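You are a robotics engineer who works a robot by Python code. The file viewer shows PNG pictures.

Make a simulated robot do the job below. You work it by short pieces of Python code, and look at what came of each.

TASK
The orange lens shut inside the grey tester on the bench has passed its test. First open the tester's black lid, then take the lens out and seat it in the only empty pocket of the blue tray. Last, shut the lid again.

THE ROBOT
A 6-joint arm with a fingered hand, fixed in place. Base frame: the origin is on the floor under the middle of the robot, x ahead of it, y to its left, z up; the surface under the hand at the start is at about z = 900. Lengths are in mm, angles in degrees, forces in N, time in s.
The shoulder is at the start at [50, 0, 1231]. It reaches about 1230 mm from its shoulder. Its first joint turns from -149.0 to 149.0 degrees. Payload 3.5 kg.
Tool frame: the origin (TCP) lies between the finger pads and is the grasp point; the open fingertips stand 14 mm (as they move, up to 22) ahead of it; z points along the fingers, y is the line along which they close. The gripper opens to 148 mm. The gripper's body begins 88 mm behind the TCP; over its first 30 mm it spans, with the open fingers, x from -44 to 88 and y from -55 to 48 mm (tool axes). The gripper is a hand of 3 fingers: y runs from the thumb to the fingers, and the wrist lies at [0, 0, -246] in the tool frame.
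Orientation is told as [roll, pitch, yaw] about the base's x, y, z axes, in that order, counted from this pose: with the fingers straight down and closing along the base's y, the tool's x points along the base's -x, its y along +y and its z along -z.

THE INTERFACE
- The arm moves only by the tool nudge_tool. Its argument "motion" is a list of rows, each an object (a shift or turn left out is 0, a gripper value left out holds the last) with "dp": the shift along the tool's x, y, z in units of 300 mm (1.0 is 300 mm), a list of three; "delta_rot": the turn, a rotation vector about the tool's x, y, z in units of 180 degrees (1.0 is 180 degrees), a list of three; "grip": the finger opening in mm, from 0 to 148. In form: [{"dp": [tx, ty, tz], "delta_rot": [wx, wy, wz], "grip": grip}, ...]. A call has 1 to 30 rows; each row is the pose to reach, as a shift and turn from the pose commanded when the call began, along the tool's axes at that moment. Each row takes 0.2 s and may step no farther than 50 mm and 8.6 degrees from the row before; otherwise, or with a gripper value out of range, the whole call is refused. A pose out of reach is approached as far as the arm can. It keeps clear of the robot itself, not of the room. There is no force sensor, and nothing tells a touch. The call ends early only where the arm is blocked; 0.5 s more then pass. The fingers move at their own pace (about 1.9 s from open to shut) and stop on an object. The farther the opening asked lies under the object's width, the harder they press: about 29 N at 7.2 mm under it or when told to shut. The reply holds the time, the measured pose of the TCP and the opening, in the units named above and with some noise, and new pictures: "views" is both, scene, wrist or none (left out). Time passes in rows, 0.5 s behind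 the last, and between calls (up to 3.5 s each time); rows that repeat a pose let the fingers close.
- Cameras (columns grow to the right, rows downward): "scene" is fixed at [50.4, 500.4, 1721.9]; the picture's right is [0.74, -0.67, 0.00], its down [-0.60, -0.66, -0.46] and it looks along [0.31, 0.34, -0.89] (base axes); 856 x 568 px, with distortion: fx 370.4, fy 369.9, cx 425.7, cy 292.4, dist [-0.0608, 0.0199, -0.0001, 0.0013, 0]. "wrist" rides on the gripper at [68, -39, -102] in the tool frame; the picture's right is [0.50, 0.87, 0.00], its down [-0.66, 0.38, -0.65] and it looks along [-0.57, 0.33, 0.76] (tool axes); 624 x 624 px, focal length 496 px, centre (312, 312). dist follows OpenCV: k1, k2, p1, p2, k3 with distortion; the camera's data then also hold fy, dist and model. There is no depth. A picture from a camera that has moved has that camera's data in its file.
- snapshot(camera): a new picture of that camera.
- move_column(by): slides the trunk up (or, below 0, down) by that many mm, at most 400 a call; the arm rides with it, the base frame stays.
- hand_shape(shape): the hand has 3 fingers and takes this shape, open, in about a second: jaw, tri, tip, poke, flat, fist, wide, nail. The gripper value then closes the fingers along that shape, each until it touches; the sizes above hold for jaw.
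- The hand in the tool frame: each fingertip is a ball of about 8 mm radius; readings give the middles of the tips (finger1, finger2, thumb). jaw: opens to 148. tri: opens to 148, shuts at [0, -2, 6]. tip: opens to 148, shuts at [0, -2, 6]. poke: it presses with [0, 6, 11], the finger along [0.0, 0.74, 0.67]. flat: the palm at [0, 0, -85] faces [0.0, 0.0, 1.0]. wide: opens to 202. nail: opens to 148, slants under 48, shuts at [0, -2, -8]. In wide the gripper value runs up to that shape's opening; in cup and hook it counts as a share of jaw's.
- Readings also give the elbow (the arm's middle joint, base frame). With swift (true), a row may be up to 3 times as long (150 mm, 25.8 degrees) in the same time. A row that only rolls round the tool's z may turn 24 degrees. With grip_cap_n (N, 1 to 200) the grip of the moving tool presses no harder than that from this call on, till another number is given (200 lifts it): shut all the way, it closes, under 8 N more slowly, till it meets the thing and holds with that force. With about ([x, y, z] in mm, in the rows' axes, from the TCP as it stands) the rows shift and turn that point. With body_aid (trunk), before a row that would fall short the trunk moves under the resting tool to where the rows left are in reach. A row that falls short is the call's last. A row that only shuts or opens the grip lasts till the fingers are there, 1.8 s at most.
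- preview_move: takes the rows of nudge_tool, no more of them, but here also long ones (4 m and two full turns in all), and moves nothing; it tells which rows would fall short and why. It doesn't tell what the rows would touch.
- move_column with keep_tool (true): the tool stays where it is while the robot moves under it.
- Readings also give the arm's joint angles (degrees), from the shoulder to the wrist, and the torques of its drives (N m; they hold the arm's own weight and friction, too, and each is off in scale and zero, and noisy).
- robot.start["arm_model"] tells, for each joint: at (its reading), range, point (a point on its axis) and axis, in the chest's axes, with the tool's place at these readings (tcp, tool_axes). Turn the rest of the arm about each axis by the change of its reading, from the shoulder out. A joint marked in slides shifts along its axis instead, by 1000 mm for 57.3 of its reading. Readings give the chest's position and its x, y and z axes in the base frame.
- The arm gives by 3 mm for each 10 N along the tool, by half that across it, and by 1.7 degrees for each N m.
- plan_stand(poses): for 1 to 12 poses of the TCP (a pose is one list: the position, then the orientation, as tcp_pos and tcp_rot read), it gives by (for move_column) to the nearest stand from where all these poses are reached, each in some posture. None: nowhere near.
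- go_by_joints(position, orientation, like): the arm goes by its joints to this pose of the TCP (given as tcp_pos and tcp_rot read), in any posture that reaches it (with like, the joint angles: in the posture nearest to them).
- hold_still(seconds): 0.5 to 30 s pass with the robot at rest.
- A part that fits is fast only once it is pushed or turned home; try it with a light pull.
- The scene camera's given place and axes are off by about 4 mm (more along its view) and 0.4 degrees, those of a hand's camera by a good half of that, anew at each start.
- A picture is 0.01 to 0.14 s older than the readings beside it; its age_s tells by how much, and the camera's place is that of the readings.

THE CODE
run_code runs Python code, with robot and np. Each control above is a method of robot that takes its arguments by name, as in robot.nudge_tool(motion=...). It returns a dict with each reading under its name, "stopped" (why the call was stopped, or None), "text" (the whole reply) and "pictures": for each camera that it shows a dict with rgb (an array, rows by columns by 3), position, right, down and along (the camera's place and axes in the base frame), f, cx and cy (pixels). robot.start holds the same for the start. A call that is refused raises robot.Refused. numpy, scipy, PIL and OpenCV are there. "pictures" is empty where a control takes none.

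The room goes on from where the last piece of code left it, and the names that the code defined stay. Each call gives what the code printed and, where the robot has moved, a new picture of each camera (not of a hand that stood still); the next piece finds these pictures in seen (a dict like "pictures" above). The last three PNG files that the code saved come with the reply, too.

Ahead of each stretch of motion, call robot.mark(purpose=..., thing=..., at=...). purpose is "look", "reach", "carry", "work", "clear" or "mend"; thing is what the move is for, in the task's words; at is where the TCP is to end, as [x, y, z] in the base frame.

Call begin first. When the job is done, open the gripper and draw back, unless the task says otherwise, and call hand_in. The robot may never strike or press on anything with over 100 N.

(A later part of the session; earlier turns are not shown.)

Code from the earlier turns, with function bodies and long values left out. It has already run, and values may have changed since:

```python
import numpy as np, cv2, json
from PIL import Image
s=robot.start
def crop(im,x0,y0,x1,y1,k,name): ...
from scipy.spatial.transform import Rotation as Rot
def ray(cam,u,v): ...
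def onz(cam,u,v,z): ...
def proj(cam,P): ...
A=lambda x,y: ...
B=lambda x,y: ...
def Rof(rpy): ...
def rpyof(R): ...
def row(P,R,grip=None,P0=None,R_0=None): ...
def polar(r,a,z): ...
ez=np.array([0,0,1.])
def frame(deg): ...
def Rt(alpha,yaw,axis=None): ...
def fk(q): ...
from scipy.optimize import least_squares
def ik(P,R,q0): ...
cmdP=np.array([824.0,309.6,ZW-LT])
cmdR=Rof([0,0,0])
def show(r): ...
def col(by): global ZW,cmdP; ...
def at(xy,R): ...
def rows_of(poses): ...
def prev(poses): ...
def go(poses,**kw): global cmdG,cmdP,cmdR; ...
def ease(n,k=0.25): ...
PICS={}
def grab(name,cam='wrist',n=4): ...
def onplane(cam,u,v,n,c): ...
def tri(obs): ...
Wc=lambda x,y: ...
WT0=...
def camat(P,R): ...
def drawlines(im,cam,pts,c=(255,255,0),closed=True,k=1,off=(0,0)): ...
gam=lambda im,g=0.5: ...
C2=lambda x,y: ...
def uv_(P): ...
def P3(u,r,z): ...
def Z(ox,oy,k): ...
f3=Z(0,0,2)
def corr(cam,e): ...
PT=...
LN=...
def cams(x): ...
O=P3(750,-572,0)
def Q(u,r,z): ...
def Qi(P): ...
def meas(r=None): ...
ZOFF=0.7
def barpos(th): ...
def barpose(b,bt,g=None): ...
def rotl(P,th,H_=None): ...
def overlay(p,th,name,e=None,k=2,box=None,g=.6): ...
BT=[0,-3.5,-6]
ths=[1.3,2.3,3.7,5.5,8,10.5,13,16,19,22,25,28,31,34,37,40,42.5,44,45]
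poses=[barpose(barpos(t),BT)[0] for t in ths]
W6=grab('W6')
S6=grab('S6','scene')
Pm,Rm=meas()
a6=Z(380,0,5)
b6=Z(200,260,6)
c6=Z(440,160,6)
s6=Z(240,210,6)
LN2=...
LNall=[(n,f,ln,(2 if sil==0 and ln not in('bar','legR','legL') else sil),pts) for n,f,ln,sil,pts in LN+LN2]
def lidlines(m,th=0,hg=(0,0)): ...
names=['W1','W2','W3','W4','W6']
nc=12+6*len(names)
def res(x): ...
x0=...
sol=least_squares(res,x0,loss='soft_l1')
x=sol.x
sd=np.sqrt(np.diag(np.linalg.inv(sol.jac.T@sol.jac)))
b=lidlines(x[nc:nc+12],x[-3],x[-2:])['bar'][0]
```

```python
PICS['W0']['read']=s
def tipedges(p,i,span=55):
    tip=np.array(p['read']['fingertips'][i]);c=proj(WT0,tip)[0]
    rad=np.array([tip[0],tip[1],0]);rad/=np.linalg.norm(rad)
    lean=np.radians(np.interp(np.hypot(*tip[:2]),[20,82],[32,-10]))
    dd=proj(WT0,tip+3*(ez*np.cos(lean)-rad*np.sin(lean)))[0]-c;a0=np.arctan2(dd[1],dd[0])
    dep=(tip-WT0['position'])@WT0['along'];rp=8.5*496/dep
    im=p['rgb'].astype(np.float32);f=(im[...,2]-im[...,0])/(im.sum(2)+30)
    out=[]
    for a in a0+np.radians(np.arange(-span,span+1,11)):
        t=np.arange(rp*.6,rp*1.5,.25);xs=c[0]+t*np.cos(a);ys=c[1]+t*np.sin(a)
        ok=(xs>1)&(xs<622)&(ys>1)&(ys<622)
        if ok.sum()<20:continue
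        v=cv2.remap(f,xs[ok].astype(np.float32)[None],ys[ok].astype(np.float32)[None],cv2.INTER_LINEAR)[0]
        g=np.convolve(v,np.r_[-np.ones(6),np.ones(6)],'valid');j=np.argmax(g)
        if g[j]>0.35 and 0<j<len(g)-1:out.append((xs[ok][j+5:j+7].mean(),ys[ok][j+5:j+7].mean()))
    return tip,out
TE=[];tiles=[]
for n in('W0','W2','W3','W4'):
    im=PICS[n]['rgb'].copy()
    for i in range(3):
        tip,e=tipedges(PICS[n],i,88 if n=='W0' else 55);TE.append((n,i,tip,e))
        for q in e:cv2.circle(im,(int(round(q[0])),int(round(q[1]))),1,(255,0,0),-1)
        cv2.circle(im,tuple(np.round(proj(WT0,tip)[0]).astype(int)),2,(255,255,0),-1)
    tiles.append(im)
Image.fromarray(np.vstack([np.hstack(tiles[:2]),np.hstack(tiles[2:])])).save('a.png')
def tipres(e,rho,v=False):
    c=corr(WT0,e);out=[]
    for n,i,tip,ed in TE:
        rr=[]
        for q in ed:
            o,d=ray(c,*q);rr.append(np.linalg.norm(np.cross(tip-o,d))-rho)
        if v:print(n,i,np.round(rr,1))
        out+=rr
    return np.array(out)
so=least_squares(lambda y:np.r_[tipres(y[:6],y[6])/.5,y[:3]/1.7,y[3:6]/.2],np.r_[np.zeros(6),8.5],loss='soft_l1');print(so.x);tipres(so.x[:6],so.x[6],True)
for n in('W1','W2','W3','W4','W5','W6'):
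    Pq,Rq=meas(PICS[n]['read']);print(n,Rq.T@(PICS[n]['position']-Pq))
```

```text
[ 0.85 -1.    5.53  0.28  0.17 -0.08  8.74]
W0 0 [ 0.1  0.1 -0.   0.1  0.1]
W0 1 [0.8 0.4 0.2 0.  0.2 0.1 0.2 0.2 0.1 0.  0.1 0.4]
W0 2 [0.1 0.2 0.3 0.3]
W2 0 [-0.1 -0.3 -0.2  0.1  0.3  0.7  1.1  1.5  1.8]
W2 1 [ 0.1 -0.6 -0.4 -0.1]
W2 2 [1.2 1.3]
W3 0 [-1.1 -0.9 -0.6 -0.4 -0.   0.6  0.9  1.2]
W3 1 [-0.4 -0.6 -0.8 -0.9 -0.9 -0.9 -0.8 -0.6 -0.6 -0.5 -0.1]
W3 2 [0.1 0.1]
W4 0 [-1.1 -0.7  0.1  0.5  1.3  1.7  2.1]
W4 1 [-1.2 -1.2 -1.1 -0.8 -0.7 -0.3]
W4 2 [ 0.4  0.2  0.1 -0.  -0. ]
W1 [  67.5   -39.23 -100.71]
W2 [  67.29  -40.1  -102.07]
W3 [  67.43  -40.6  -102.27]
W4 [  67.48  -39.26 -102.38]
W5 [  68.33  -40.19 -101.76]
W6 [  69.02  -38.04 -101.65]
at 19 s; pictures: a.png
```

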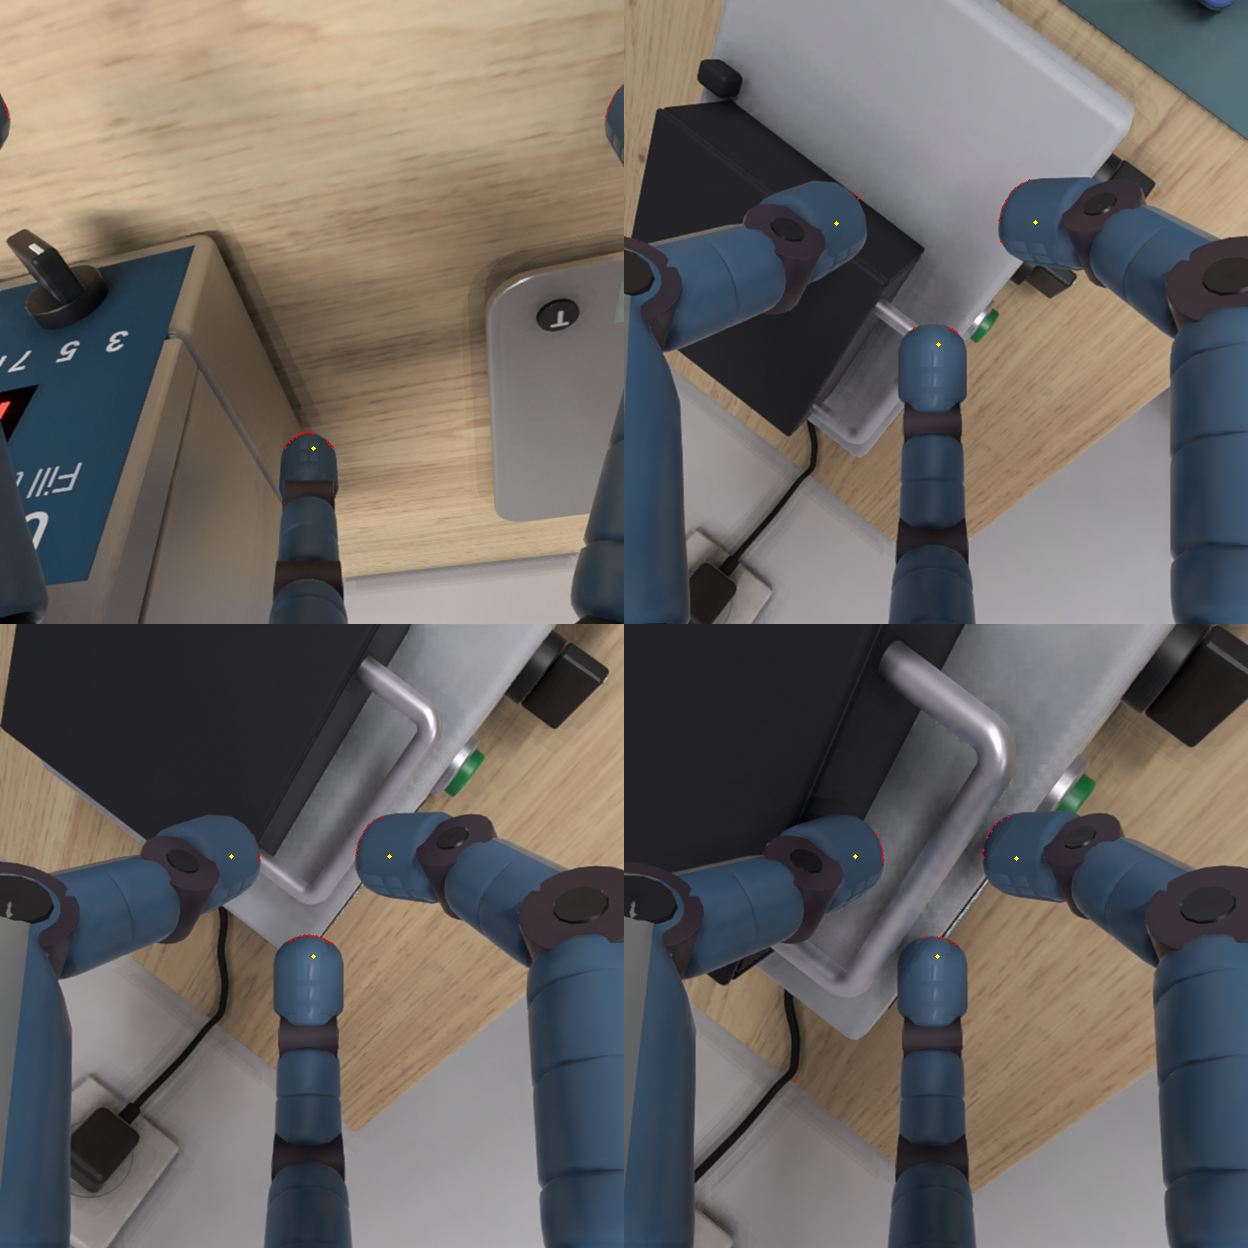

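```python
def midres(e):
    c=corr(WT0,e);r1=np.array([-.866,.5,0])
    return np.array([proj(c,r1*a+ez*b)[0,0]-u for a,b,u in[(82,0,309),(26,0,308.5),(55,-43,308.3)]])/0.7
def res2(y):
    x=y[:-1];return np.r_[res(x),tipres(x[6:12],y[-1])/2.0,midres(x[6:12]),(y[-1]-8.3)/.5]
sol=least_squares(res2,np.r_[x,8.5],loss='soft_l1');x=sol.x[:-1]
print('scene',x[:6],'wrist',x[6:12],sol.x[-1]);print(x[nc:nc+12]);print('th,hinge',x[-3:])
for j,k in enumerate(PT):X=x[nc+12+3*j:nc+15+3*j];print(k,X,Qi(X))
ES,EW=x[:6].copy(),x[6:12].copy();m=x[nc:nc+12]
rc=(m[9]+m[10])/2
Bar=Q(m[7],rc,m[8]);hb=Qi(x[nc+12+3*(len(PT)-1):][:3])
H=Q((x[-2]+2*hb[0])/3,rc,(x[-1]+2*hb[2])/3);print('H',Qi(H),'Bar',Qi(Bar))
HND=[Q(m[1],m[9],m[8]),Q(m[7],m[9],m[8]),Q(m[7],m[10],m[8]),Q(m[1],m[10],m[8])]
LT_=[Q(m[1],m[3],m[6]),Q(m[2],m[3],m[6]),Q(m[2],m[4],m[6]),Q(m[1],m[4],m[6])];LB_=[p-[0,0,m[6]-m[5]] for p in LT_]
Pm,Rm=meas();print('bar in tool',Rm.T@(barpos(x[-3])-Pm),cmdR.T@(barpos(x[-3])-cmdP-[0,0,ZOFF]))
overlay(W6,x[-3],'a.png')
```

```text
scene [-0.28  1.22  3.04 -0.1   0.12 -0.26] wrist [ 0.66 -1.2   4.66  0.    0.15  0.04] 8.390176404619561
[  44.75  702.26  821.58 -631.36 -511.68  975.46 1020.03  671.85 1008.22
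 -611.81 -531.5     3.99]
th,hinge [ 46.52 824.54 979.54]
stud [152.89 693.05 900.14] [ 590.88 -391.92  900.14]
gp [414.97 736.18 911.36] [ 807.24 -237.85  911.36]
gp2 [380.75 772.31 912.28] [ 808.41 -287.61  912.28]
gp1 [346.42 809.27 912.21] [ 810.1  -338.01  912.21]
gp3 [451.75 769.78 911.7 ] [ 857.01 -235.78  911.7 ]
tabFL [-193.    967.07  897.4 ] [ 538.53 -830.09  897.4 ]
hinge [241.16 937.97 981.38] [ 826.09 -503.51  981.38]
H [ 825.58 -571.65  980.77] Bar [ 671.85 -571.65 1008.22]
bar in tool [-0.06 -1.5  -1.82] [-0.95 -2.31 -1.34]
at 19 s; pictures: a.png
```

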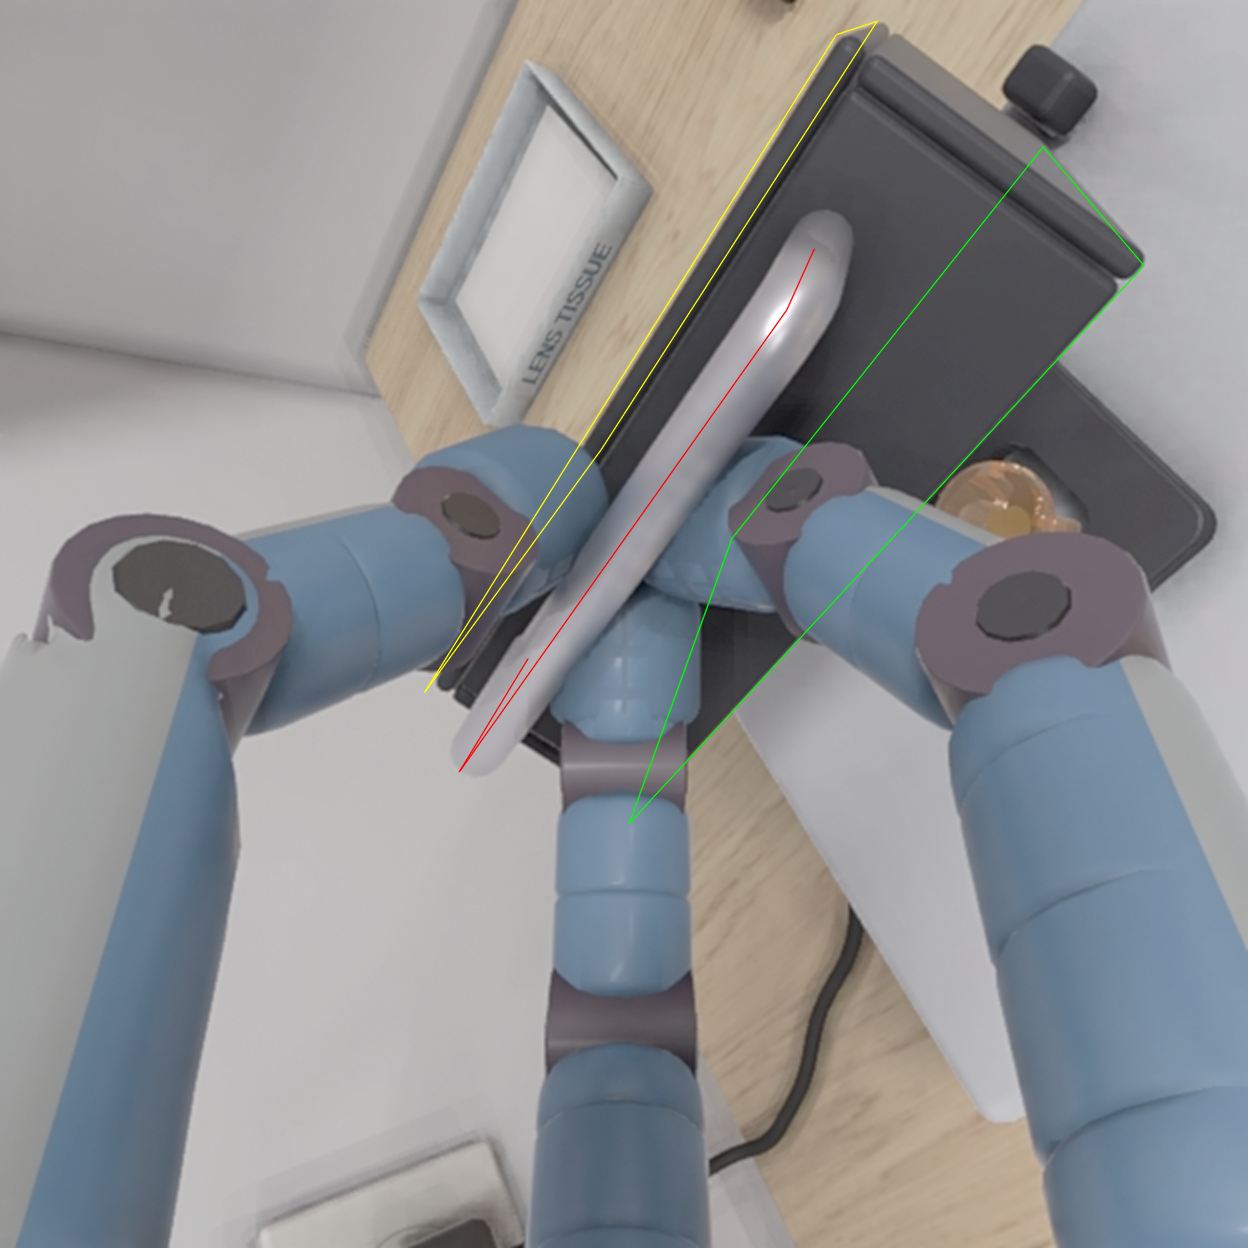

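```python
np.set_printoptions(precision=1)
BT=[-0.7,-2.4,-1.8]
ths=46.5+(96-46.5)*ease(16,0.2)
poses=[barpose(barpos(t),BT)[0] for t in ths];prev(poses)
r=go(poses)
W7=grab('W7');S7=grab('S7','scene');Pm,Rm=meas();print('bar in tool',Rm.T@(barpos(96)-Pm))
overlay(W7,96,'a.png');overlay(S7,96,'b.png',k=6,box=(240,190,420,360))
```

```text
16 rows, max step 10.6 1.2 every row is in reach
t 22.6 stop None tcp [224.3, 1015.8, 1128.8] [-65.6, -0.1, 134.7] g 6.3 chest 1229.1
  cmd [ 224.5 1016.5 1127.2] [-65.6   0.  134.8] q [-88.9, 0.0, 11.1, 12.9, -56.9, -49.3, -113.0] tq [-0.84, 0.01, 0.82, 1.4, -0.95, 0.57, 0.04] tips [[8.9, 6.3, 5.0], [-8.7, 4.9, 4.7], [0.0, -10.5, 6.5]]
bar in tool [-1.  -1.8 -0.8]
at 23 s; pictures: scene, wrist, a.png, b.png
```

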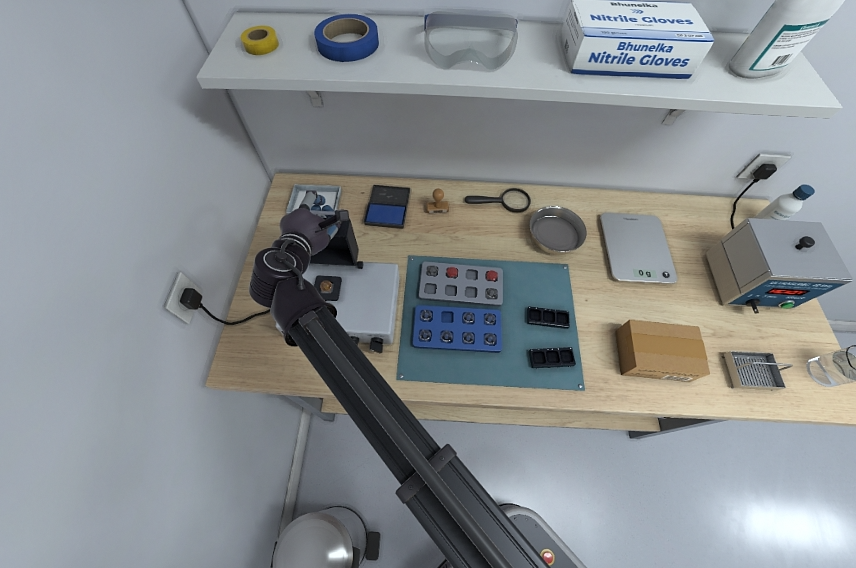

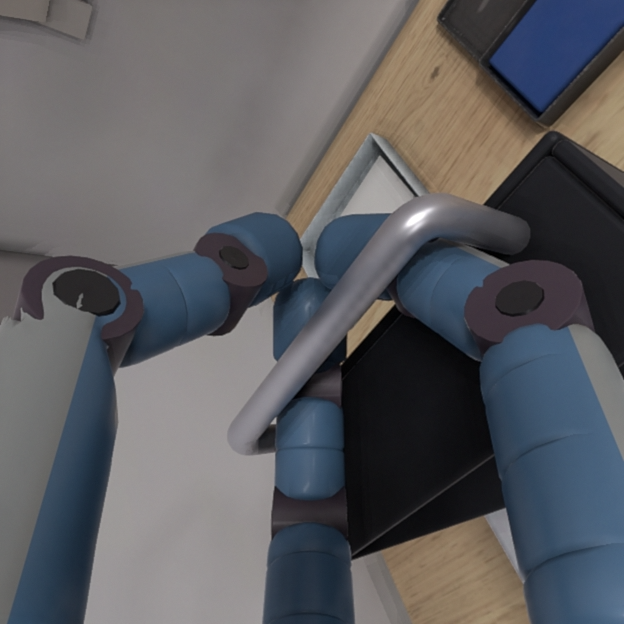

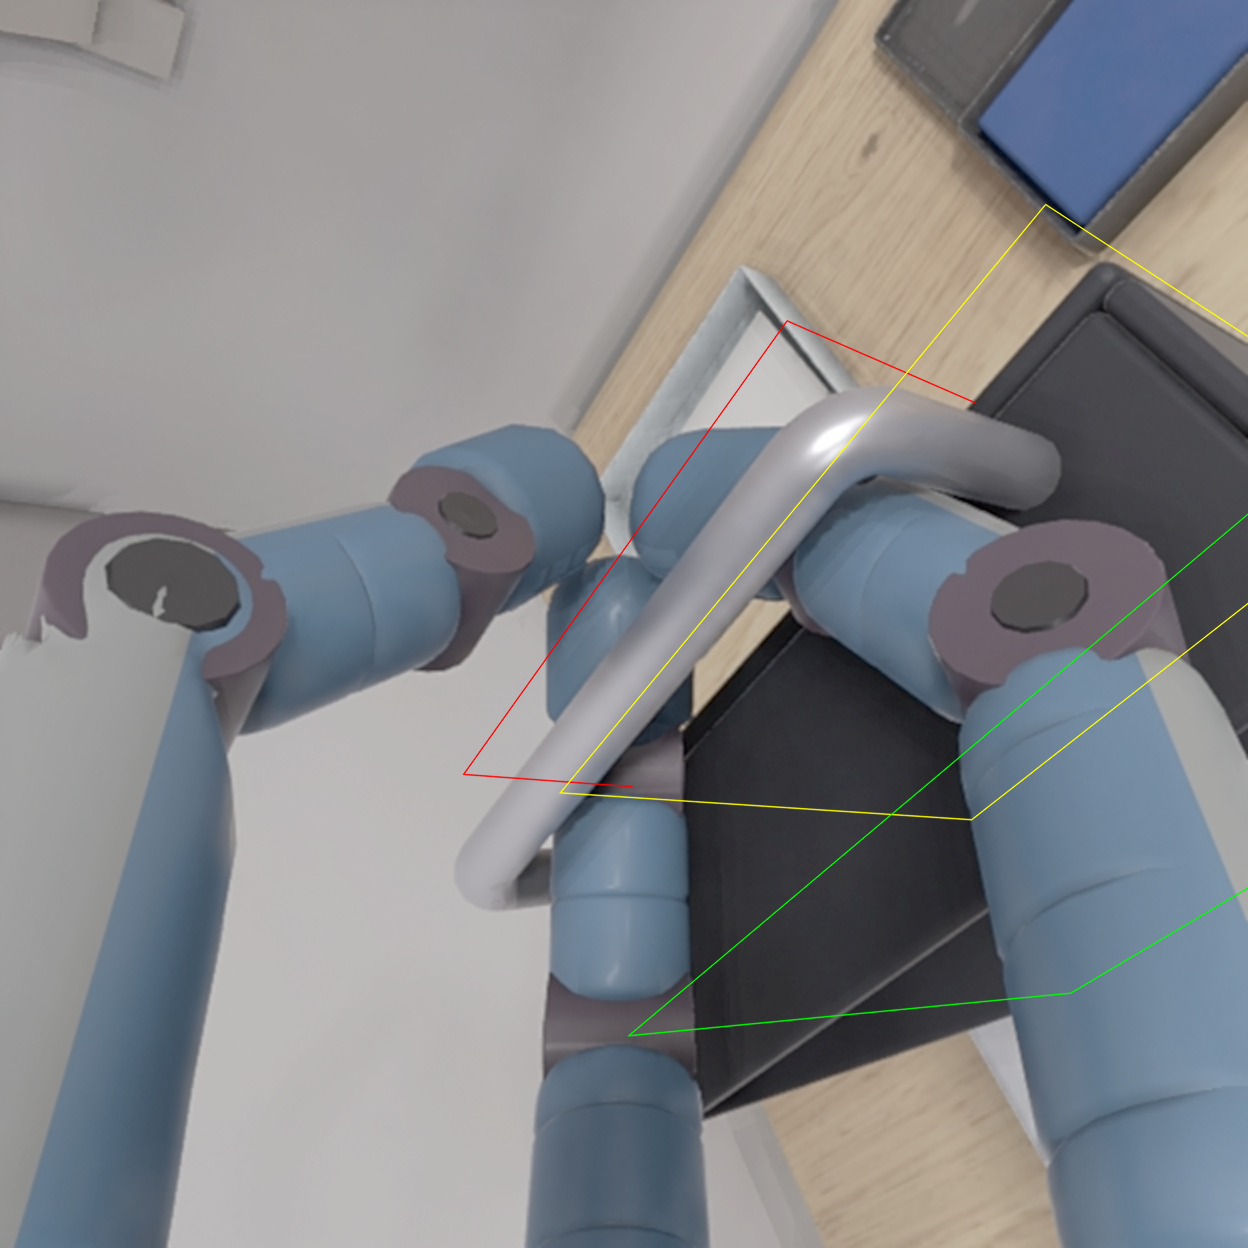

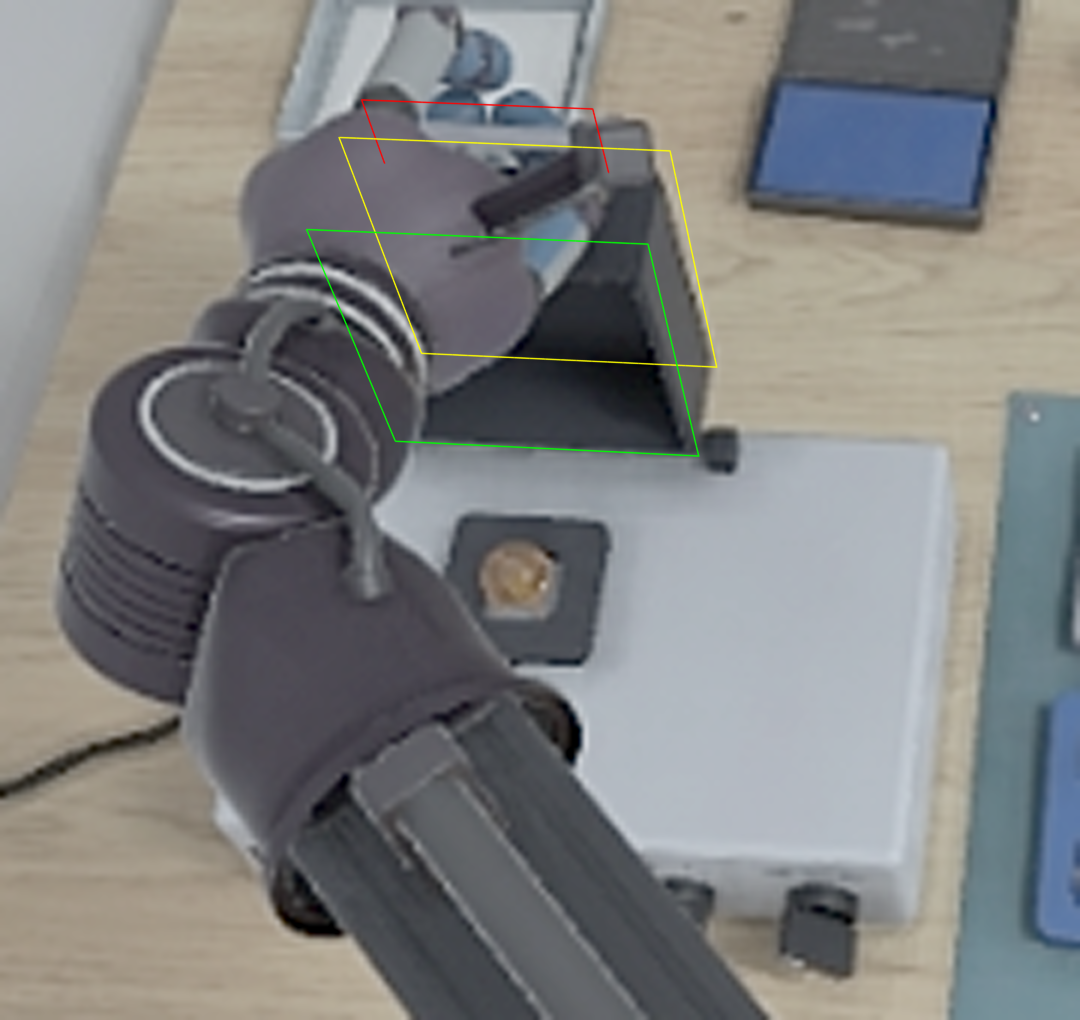

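```python
s7=Z(240,190,6)
LN7=[('W7',f3,'bar',1,[(770,440),(640,610),(465,850),(795,550),(690,690),(560,825)]),('W7',f3,'legR',1,[(900,388),(1020,428),(900,478),(1000,505)]),
 ('W7',f3,'ft',2,[(1085,275),(980,403),(790,620),(690,725)]),('W7',f3,'flv',2,[]),('W7',f3,'lb',2,[(715,1115),(1000,1017)])]
def resl(y,obs,v=False):
    th,hu,hz=y;L=lidlines(m,th,(hu,hz));out=[]
    p,d=L['flv'];L['lb']=(p,L['rb'][1])
    for n,f,ln,sil,pts in obs:
        C=corr(PICS[n],EW if n[0]=='W' else ES);p,d=L[ln]
        for q in pts:
            o,vv=ray(C,*f(*q));w=np.cross(d,vv);w/=np.linalg.norm(w)
            if sil==2 and (p-L['c'][0])@w<0:w=-w
            dist=(o-p)@w;out.append(dist if sil==0 else abs(dist)-m[11] if sil==1 else dist-1.5)
    return np.array(out)
hq=Qi(H)
so=least_squares(lambda y:np.r_[resl(y,LN7)/.5,(y[1:]-hq[[0,2]])/3],[90,hq[0],hq[2]],loss='soft_l1');print(so.x,resl(so.x,LN7))
th7=so.x[0];H7=Q(so.x[1],hq[1],so.x[2]);b7=rotl(Bar,th7,H7);print(Qi(b7),Qi(barpos(th7)),'bar in tool',Rm.T@(b7-Pm))
overlay(W7,th7,'a.png');overlay(S7,th7,'b.png',k=6,box=(240,190,420,360))
crop(gam(S7['rgb'],.7),305,268,350,308,24,'c.png')
X,e=tri([(corr(S7,ES),s7(516,575)),(corr(W6,EW),c6(345,590))]);print('lens',X,Qi(X),e,np.hypot(X[0]-50,X[1]))
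```

```text
[ 89.7 825.2 980.7] [ 0.5  0.5 -0.5 -0.1  1.1 -0.1  0.2  0.3 -0.3 -0.2  0.6 -0.1 -0.6 -0.
  0.8 -0.1]
[ 851.8 -571.7 1134.2] [ 852.1 -571.7 1134.7] bar in tool [ -1.    2.2 -17.9]
lens [148.7 939.  991.8] [ 761.2 -569.4  991.8] [1.3, 1.3] 944.1424991656773
at 23 s; pictures: a.png, b.png, c.png
```

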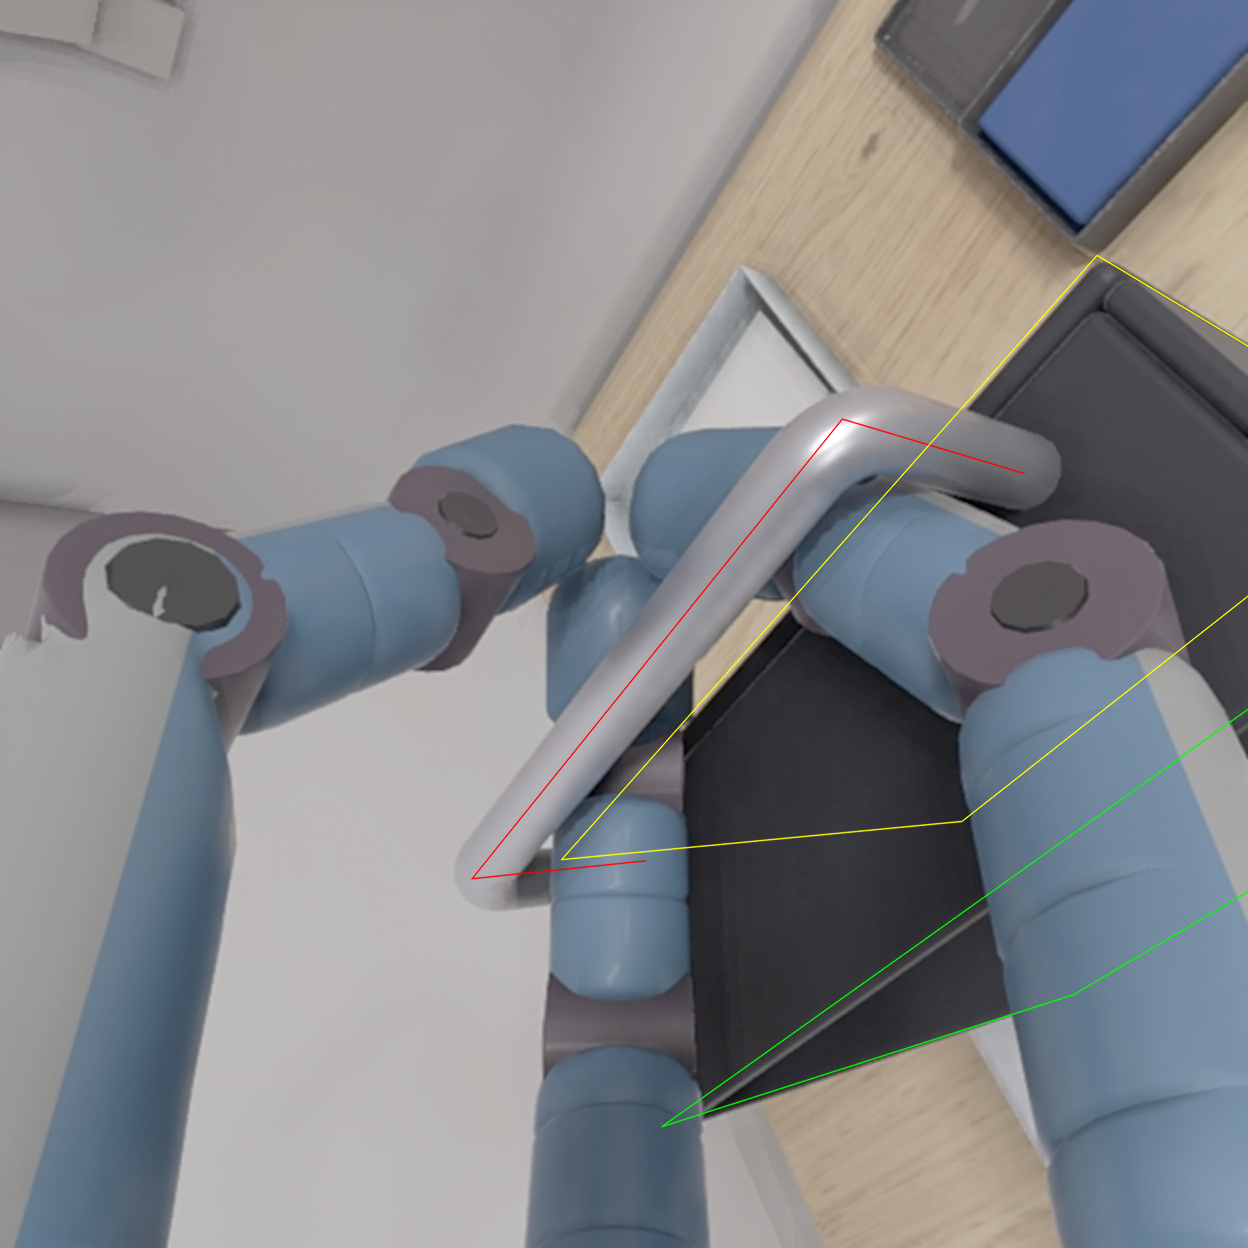

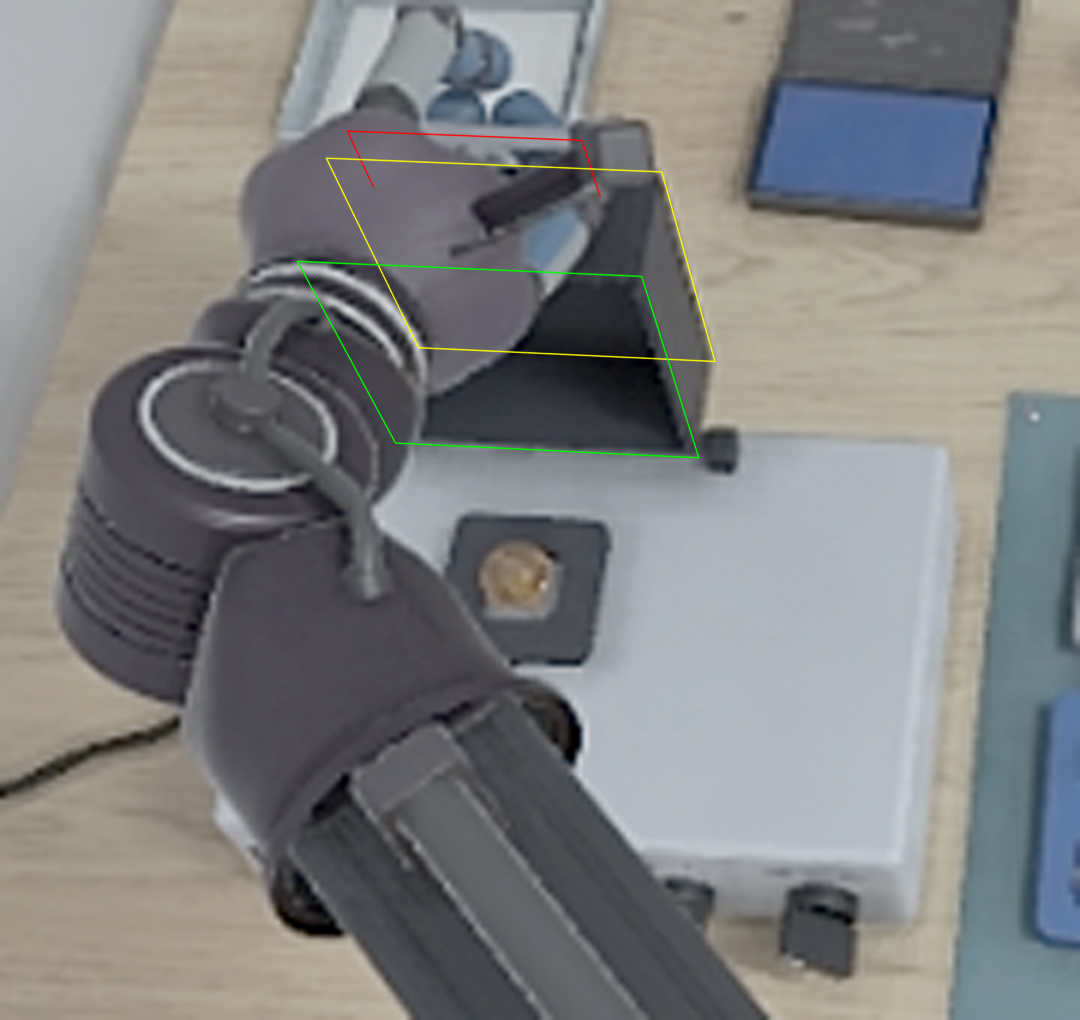

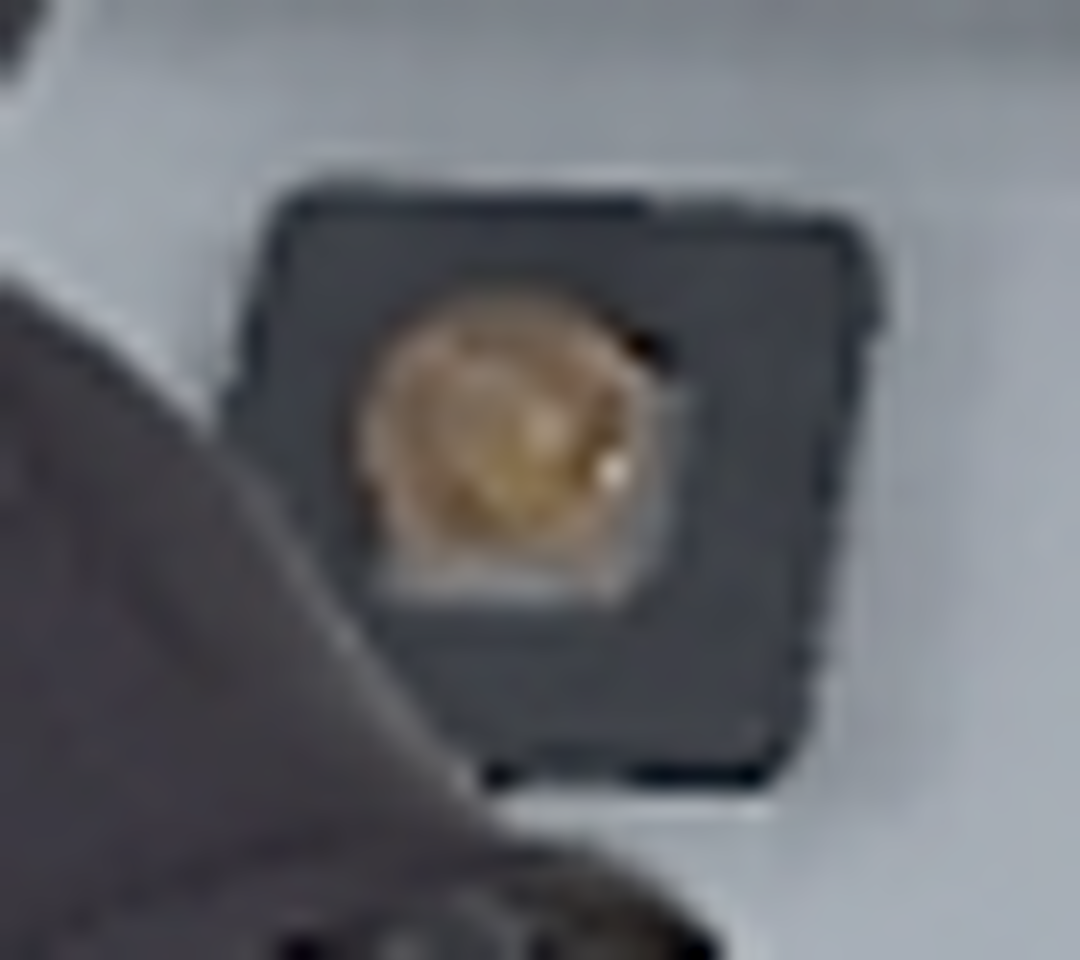

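```python
H=H7.copy()
bt0=cmdR.T@(b7-cmdP-[0,0,ZOFF]);print(bt0)
poses=[barpose(barpos(th7+d),bt0+[0,dy,0])[0] for d,dy in[(0.5,0.8),(1.5,1.5),(2.8,1.5),(4,1.5)]];prev(poses)
r=go(poses)
W8=grab('W8');Pm,Rm=meas()
overlay(W8,th7+4,'a.png')
```

```text
[ -0.7   1.5 -18.8]
4 rows, max step 3.5 0.2 every row is in reach
t 24.0 stop None tcp [233.6, 1023.7, 1128.6] [-65.5, 0.0, 134.7] g 6.3 chest 1229.1
  cmd [ 232.5 1024.4 1126.2] [-65.4   0.  134.8] q [-88.4, 0.0, 11.3, 13.2, -56.4, -48.9, -113.6] tq [0.15, 0.01, 0.9, 1.48, -1.32, 0.51, 0.05] tips [[9.1, 5.4, 5.5], [-9.9, 6.3, 6.8], [0.0, -10.5, 6.5]]
at 24 s; pictures: scene, wrist, a.png
```

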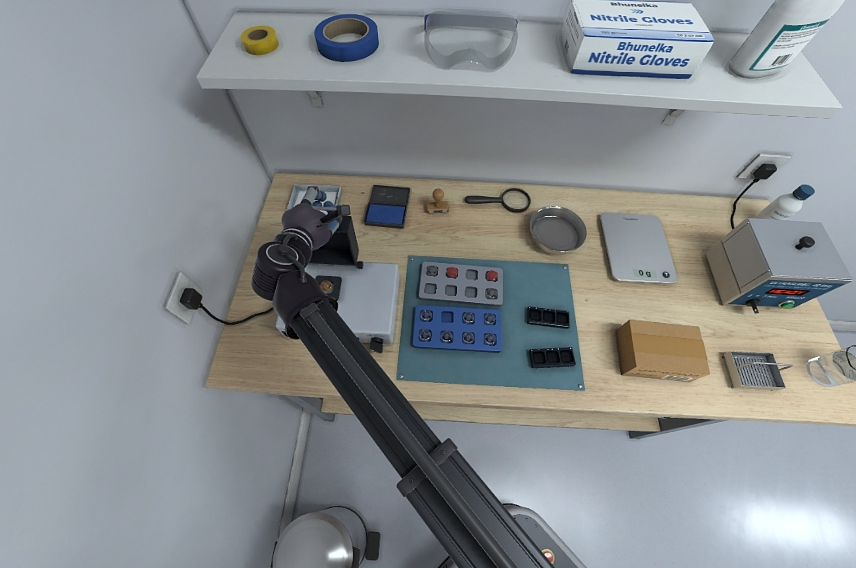

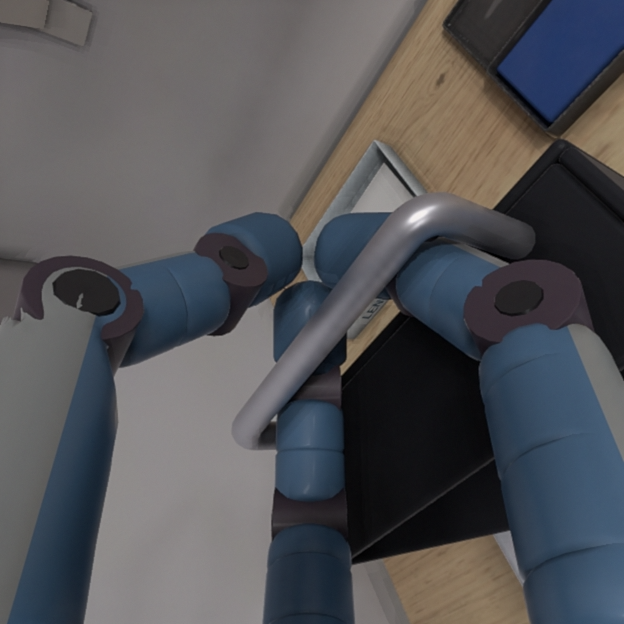

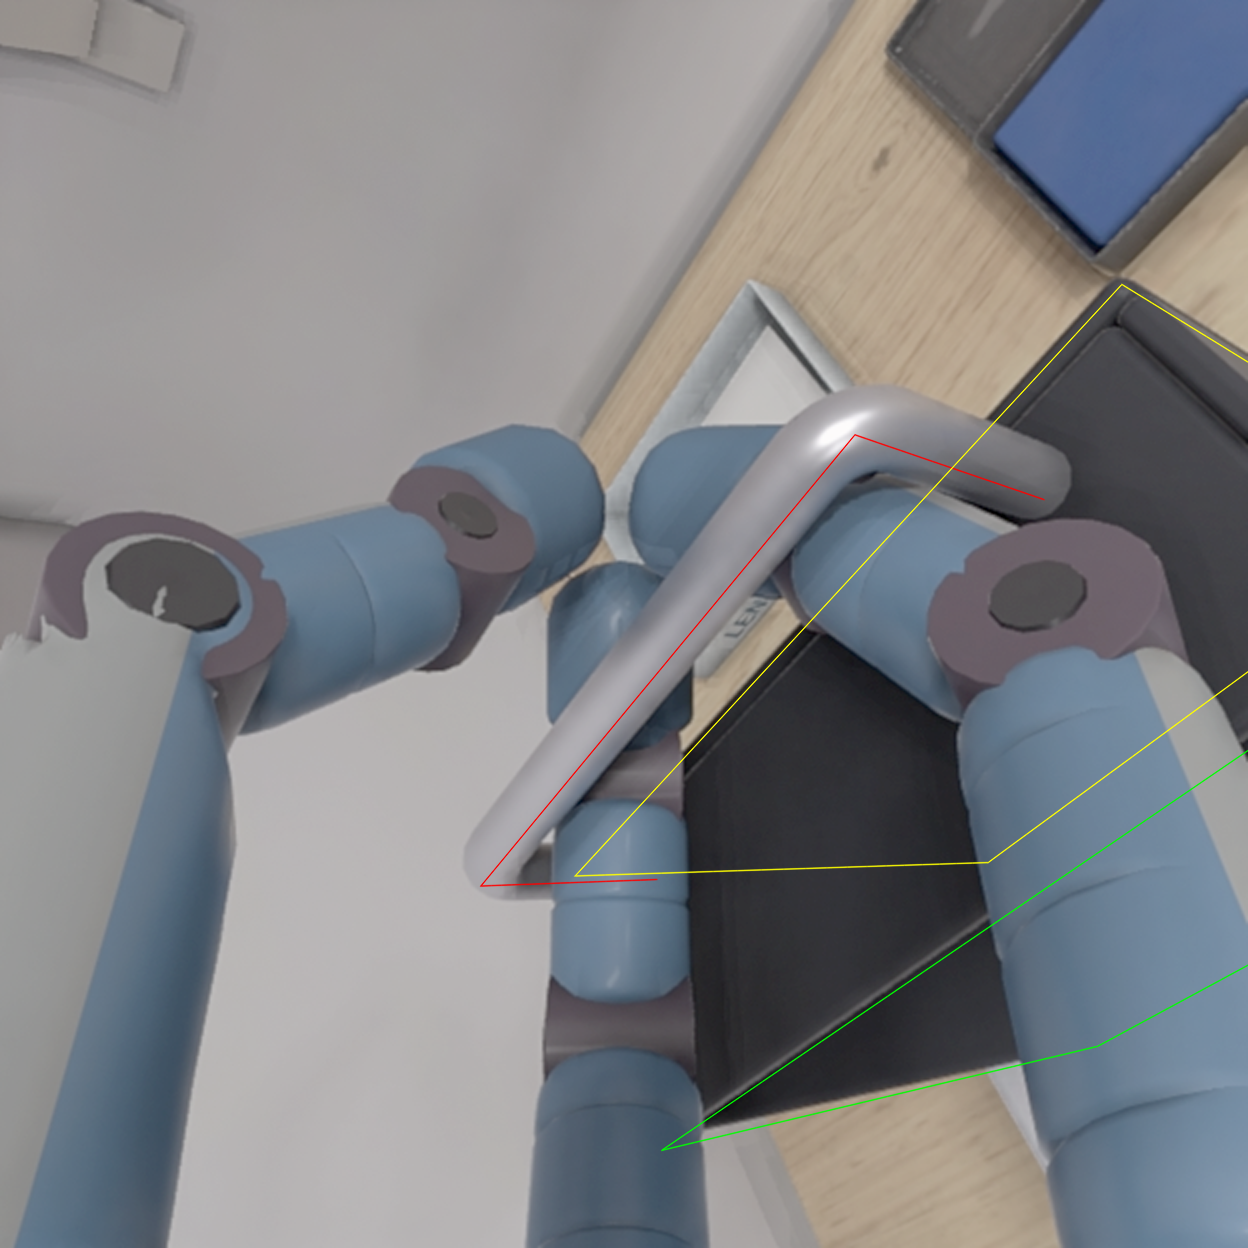

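```python
poses=[barpose(barpos(th7+d),bt0+[0,1.2,0])[0] for d in(5,6.6,8.2,9.4,10)];prev(poses)
r=go(poses)
W9=grab('W9');S9=grab('S9','scene');Pm,Rm=meas()
overlay(W9,100,'a.png');overlay(S9,100,'b.png',k=6,box=(240,190,420,360))
```

```text
5 rows, max step 4.4 0.4 every row is in reach
t 25.4 stop None tcp [242.5, 1033.5, 1121.8] [-64.1, 0.3, 134.9] g 6.4 chest 1229.9
  cmd [ 243.4 1035.2 1120.8] [-64.    0.  134.8] q [-87.7, 0.0, 11.7, 13.5, -54.4, -48.8, -115.6] tq [0.74, 0.02, 3.86, 6.69, -0.85, 0.88, 0.0] tips [[9.4, 4.9, 5.6], [-8.4, 4.7, 4.6], [0.0, -10.5, 6.5]]
at 25 s; pictures: scene, wrist, a.png, b.png
```

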